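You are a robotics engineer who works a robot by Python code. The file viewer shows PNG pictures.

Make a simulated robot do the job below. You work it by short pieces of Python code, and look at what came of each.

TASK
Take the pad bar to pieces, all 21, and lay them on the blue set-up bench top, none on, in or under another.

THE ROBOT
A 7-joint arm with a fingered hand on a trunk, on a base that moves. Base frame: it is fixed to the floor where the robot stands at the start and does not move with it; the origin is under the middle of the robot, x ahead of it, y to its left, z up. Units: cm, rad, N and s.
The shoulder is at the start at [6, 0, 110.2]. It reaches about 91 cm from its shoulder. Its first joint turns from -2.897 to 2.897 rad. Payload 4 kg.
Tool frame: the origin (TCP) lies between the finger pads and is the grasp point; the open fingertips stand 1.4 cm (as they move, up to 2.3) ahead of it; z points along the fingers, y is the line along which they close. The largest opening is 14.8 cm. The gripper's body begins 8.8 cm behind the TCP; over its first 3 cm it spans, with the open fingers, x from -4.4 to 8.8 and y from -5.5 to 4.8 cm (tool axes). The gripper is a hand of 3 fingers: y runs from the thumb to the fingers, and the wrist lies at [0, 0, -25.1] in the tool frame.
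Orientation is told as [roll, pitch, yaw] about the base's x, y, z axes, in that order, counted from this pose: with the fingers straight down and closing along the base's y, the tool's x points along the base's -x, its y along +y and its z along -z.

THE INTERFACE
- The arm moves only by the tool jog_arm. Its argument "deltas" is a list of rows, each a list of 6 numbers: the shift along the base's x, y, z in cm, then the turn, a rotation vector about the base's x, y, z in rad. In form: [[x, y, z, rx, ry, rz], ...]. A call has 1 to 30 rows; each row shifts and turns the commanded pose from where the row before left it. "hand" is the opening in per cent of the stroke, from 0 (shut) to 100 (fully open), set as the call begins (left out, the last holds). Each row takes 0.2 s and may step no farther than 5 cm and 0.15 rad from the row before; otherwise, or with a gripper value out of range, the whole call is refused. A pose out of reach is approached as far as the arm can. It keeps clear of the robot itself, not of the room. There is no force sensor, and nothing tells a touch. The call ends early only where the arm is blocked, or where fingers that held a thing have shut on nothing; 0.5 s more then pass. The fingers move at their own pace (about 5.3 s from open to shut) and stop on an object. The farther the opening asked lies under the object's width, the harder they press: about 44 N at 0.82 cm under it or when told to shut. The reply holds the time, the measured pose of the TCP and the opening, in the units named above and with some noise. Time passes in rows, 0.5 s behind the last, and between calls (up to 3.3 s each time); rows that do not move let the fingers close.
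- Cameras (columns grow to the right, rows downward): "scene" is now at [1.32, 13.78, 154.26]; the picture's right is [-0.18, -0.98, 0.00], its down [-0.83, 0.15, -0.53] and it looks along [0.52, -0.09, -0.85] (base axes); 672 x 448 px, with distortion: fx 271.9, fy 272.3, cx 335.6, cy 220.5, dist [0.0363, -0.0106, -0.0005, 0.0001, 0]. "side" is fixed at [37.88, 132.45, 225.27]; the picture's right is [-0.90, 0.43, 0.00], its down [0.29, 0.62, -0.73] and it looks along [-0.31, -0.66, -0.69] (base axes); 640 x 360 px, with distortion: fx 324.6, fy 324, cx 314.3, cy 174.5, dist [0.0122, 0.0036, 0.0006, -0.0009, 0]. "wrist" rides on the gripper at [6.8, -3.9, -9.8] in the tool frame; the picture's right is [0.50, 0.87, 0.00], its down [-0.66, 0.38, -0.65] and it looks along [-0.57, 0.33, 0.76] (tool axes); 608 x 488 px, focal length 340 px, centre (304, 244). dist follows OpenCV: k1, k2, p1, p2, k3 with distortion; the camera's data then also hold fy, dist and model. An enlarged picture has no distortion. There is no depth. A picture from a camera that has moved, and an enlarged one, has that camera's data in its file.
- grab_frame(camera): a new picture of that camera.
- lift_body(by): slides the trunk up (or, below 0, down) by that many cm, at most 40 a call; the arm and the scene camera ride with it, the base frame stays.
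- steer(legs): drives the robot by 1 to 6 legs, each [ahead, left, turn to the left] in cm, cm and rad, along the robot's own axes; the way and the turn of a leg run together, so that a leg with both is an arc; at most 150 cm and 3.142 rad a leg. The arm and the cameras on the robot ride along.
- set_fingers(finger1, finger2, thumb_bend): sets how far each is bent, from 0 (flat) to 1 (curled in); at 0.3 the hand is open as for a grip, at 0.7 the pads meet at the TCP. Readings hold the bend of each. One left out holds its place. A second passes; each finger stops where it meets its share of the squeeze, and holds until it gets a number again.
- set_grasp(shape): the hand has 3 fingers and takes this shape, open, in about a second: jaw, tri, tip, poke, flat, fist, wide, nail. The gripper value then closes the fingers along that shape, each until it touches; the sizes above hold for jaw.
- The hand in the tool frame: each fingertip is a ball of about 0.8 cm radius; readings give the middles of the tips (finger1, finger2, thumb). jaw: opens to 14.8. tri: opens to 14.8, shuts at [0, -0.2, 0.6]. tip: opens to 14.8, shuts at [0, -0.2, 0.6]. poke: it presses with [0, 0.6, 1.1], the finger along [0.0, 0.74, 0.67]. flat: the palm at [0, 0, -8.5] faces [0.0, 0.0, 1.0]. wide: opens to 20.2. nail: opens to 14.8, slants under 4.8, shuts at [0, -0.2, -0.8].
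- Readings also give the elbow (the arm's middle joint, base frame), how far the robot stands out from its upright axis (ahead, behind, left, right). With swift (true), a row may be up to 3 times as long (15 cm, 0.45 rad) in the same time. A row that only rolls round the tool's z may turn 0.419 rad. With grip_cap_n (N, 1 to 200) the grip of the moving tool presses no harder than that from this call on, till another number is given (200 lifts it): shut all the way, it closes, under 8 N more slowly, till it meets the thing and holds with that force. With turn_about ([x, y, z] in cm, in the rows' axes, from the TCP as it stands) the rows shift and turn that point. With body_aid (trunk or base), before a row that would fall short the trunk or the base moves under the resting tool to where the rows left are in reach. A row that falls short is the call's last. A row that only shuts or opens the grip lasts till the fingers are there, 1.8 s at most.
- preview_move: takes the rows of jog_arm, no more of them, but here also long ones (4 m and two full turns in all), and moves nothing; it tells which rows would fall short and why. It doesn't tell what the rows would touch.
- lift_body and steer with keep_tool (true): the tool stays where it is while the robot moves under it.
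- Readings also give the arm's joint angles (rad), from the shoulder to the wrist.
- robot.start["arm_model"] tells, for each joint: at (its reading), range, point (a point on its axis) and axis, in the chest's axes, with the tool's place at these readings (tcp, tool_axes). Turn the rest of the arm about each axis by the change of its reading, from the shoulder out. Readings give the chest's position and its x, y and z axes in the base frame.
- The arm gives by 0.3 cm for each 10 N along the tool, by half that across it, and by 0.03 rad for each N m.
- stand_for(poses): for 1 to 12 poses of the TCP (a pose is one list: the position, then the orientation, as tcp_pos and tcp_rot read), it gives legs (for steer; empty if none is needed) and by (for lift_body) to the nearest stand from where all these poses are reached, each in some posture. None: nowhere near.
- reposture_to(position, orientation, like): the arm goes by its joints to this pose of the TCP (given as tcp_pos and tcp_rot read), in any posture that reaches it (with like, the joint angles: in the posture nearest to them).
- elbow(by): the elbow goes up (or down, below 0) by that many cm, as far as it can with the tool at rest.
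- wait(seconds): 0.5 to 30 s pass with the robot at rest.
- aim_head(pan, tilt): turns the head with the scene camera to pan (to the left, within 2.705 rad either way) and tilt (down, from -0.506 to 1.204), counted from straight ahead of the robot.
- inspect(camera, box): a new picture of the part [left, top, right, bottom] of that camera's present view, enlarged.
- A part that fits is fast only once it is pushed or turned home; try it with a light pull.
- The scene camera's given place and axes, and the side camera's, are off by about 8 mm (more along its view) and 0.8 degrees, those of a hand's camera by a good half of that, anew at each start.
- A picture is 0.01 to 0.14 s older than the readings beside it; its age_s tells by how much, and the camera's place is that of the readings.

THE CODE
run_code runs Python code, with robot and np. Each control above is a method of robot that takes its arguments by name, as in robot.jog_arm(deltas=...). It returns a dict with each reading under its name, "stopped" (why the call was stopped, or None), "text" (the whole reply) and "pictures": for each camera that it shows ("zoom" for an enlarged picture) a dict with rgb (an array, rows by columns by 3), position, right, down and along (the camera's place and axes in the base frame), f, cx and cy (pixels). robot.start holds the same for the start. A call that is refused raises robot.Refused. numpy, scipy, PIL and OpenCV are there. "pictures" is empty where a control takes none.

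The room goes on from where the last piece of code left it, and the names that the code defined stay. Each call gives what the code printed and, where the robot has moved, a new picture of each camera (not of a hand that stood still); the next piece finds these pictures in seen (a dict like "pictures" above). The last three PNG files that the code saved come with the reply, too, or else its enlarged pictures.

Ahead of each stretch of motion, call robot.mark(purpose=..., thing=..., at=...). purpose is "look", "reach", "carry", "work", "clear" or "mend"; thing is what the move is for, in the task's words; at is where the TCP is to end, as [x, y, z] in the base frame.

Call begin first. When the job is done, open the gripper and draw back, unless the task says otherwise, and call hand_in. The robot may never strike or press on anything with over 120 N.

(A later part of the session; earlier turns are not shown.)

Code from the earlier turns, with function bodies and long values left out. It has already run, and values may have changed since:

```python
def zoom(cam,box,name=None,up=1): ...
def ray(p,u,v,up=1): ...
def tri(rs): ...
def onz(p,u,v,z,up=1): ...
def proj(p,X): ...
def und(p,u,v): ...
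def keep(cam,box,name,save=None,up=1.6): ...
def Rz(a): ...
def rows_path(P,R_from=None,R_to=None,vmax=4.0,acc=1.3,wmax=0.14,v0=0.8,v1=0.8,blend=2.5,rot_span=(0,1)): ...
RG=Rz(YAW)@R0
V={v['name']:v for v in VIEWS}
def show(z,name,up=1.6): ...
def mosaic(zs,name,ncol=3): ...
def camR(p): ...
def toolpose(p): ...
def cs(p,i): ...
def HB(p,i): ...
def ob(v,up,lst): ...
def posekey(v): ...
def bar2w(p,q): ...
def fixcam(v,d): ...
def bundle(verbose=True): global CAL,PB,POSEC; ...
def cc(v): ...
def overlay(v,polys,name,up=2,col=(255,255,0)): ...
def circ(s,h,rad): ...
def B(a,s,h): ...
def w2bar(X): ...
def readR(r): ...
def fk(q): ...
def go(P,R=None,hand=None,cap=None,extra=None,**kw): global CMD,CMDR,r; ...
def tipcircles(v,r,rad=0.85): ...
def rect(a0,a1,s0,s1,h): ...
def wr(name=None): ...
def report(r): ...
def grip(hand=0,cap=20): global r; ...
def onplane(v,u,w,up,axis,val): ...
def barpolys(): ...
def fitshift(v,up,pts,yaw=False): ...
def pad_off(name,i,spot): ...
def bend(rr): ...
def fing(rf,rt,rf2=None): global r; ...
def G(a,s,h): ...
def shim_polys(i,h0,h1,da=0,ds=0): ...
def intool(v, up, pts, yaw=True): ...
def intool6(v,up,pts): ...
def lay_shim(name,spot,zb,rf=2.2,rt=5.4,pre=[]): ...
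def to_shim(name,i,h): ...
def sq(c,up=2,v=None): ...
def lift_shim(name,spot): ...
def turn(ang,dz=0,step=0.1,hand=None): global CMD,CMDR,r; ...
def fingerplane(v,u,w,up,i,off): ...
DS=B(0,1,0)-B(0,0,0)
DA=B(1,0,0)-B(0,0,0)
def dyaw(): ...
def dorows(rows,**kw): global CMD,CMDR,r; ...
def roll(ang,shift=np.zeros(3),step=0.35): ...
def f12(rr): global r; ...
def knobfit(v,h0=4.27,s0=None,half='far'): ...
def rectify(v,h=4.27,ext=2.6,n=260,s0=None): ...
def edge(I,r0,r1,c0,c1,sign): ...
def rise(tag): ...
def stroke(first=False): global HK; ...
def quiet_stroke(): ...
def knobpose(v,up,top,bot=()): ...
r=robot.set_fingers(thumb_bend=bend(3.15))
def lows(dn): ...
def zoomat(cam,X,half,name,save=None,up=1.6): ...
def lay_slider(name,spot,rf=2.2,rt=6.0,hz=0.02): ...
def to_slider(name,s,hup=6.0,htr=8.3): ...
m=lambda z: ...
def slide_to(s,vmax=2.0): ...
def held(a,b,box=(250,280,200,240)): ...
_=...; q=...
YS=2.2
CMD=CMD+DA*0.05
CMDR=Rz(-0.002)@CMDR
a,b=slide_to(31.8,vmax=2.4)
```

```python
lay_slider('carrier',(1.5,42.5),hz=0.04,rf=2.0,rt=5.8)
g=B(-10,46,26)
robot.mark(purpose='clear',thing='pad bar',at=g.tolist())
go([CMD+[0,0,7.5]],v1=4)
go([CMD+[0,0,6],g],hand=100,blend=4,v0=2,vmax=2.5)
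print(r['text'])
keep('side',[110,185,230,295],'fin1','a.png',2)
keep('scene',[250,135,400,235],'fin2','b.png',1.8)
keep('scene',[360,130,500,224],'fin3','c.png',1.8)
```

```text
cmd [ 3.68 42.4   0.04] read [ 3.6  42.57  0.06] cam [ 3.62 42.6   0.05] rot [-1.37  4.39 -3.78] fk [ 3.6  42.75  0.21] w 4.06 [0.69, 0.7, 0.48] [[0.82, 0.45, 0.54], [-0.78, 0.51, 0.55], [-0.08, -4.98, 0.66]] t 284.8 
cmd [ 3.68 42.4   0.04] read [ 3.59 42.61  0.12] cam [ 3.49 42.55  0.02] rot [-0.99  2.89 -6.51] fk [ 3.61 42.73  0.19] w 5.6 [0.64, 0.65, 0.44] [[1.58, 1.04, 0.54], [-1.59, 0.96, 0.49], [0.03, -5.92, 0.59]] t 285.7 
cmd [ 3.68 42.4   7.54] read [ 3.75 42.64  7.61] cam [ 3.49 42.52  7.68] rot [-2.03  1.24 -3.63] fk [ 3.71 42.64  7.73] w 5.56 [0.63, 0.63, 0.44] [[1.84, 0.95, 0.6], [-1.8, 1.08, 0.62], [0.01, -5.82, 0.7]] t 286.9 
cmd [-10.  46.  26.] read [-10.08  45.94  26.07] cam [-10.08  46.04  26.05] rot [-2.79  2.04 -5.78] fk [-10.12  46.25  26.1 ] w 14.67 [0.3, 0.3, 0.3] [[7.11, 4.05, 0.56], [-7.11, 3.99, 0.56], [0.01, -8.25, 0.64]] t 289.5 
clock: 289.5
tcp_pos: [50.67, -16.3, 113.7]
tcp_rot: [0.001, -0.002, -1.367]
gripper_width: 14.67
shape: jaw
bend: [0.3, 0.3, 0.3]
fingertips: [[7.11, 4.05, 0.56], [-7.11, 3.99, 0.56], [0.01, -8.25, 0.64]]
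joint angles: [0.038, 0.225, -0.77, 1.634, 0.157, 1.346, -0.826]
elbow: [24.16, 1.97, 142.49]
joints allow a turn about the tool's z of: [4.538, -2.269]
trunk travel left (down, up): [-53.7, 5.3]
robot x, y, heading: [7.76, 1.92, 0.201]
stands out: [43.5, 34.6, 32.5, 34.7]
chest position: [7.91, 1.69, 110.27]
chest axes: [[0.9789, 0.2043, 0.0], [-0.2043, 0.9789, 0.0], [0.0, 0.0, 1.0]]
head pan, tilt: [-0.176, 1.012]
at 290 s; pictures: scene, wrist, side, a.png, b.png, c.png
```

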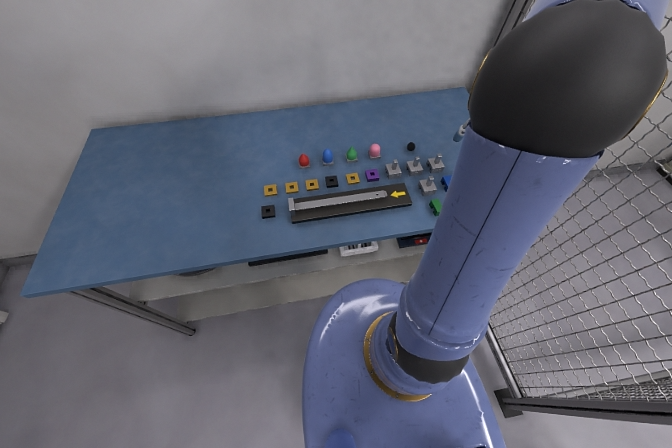

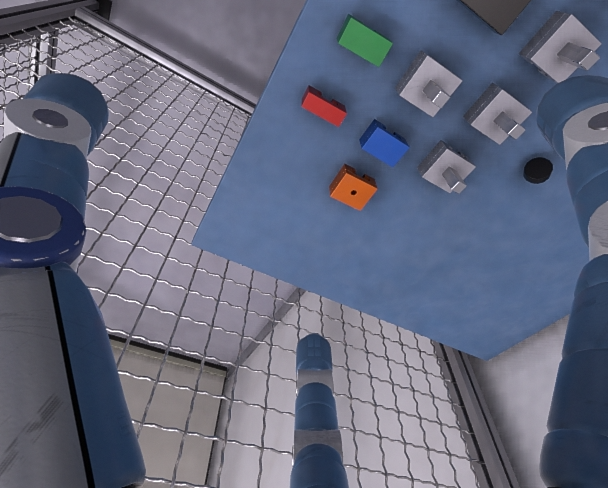

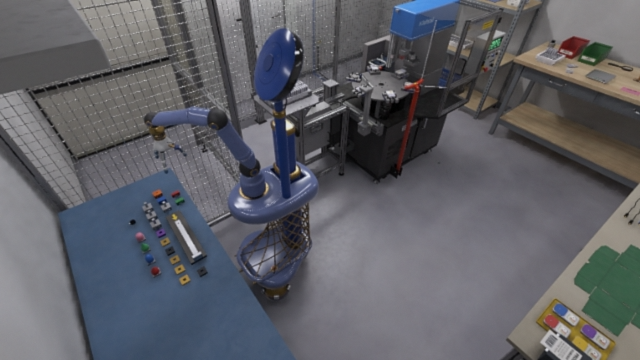

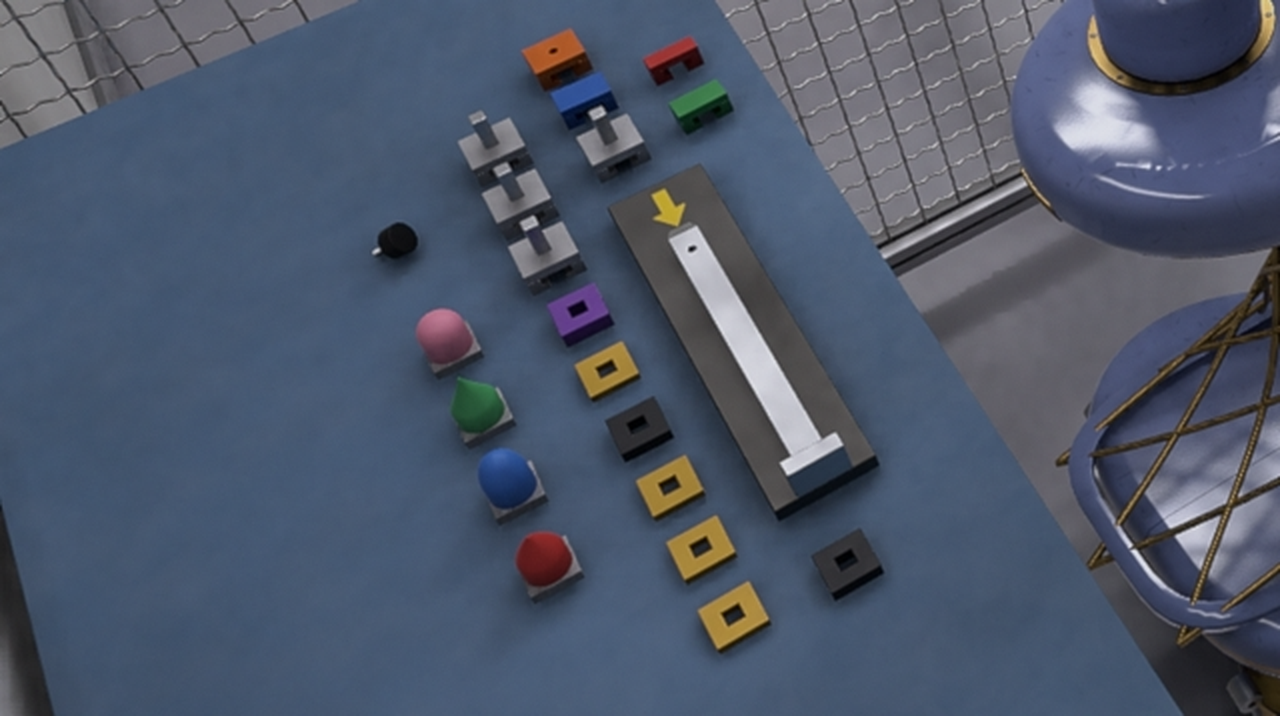

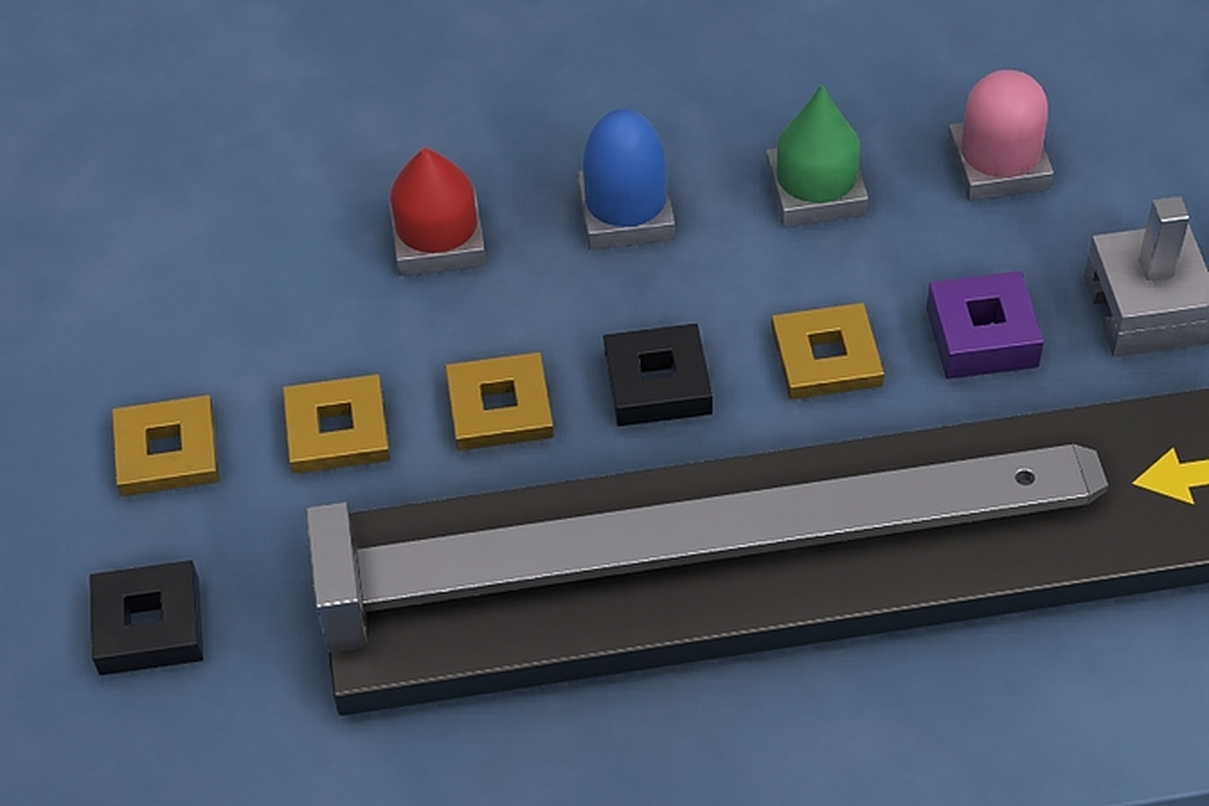

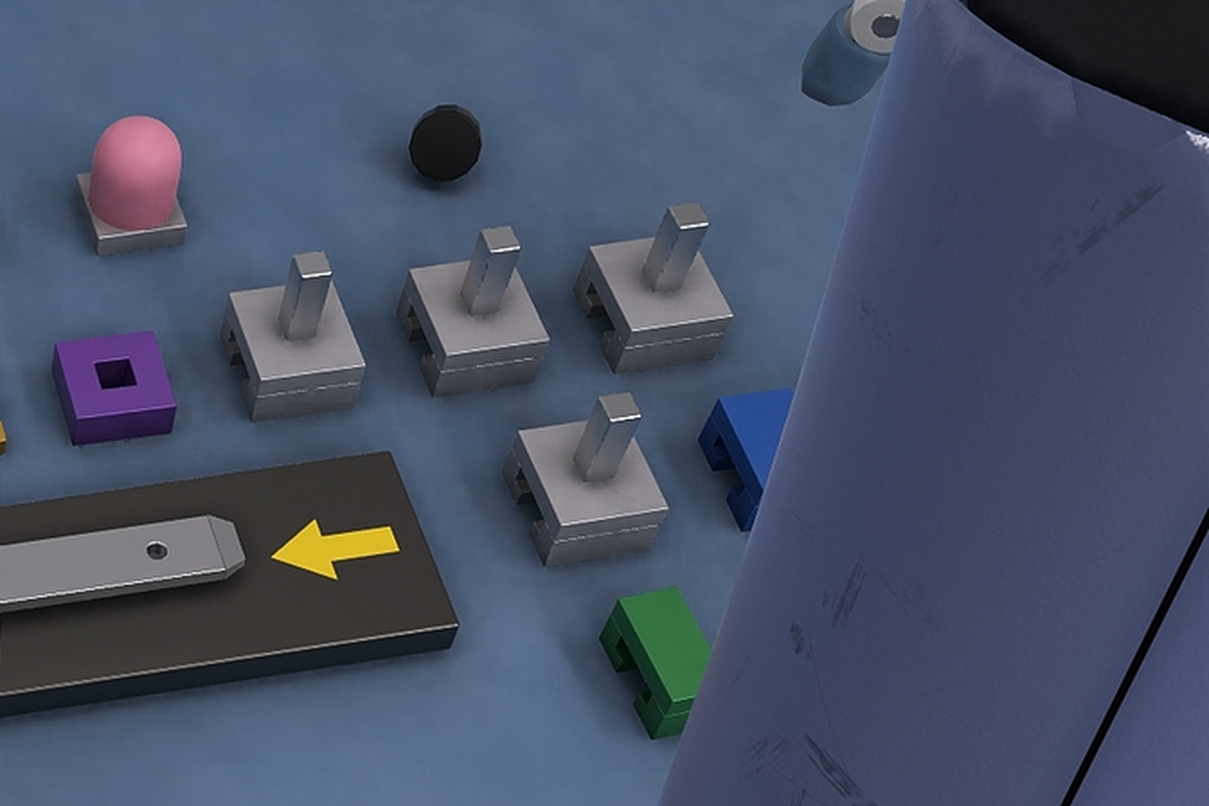

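Request:
hand_in()

```text
Handed in.
```

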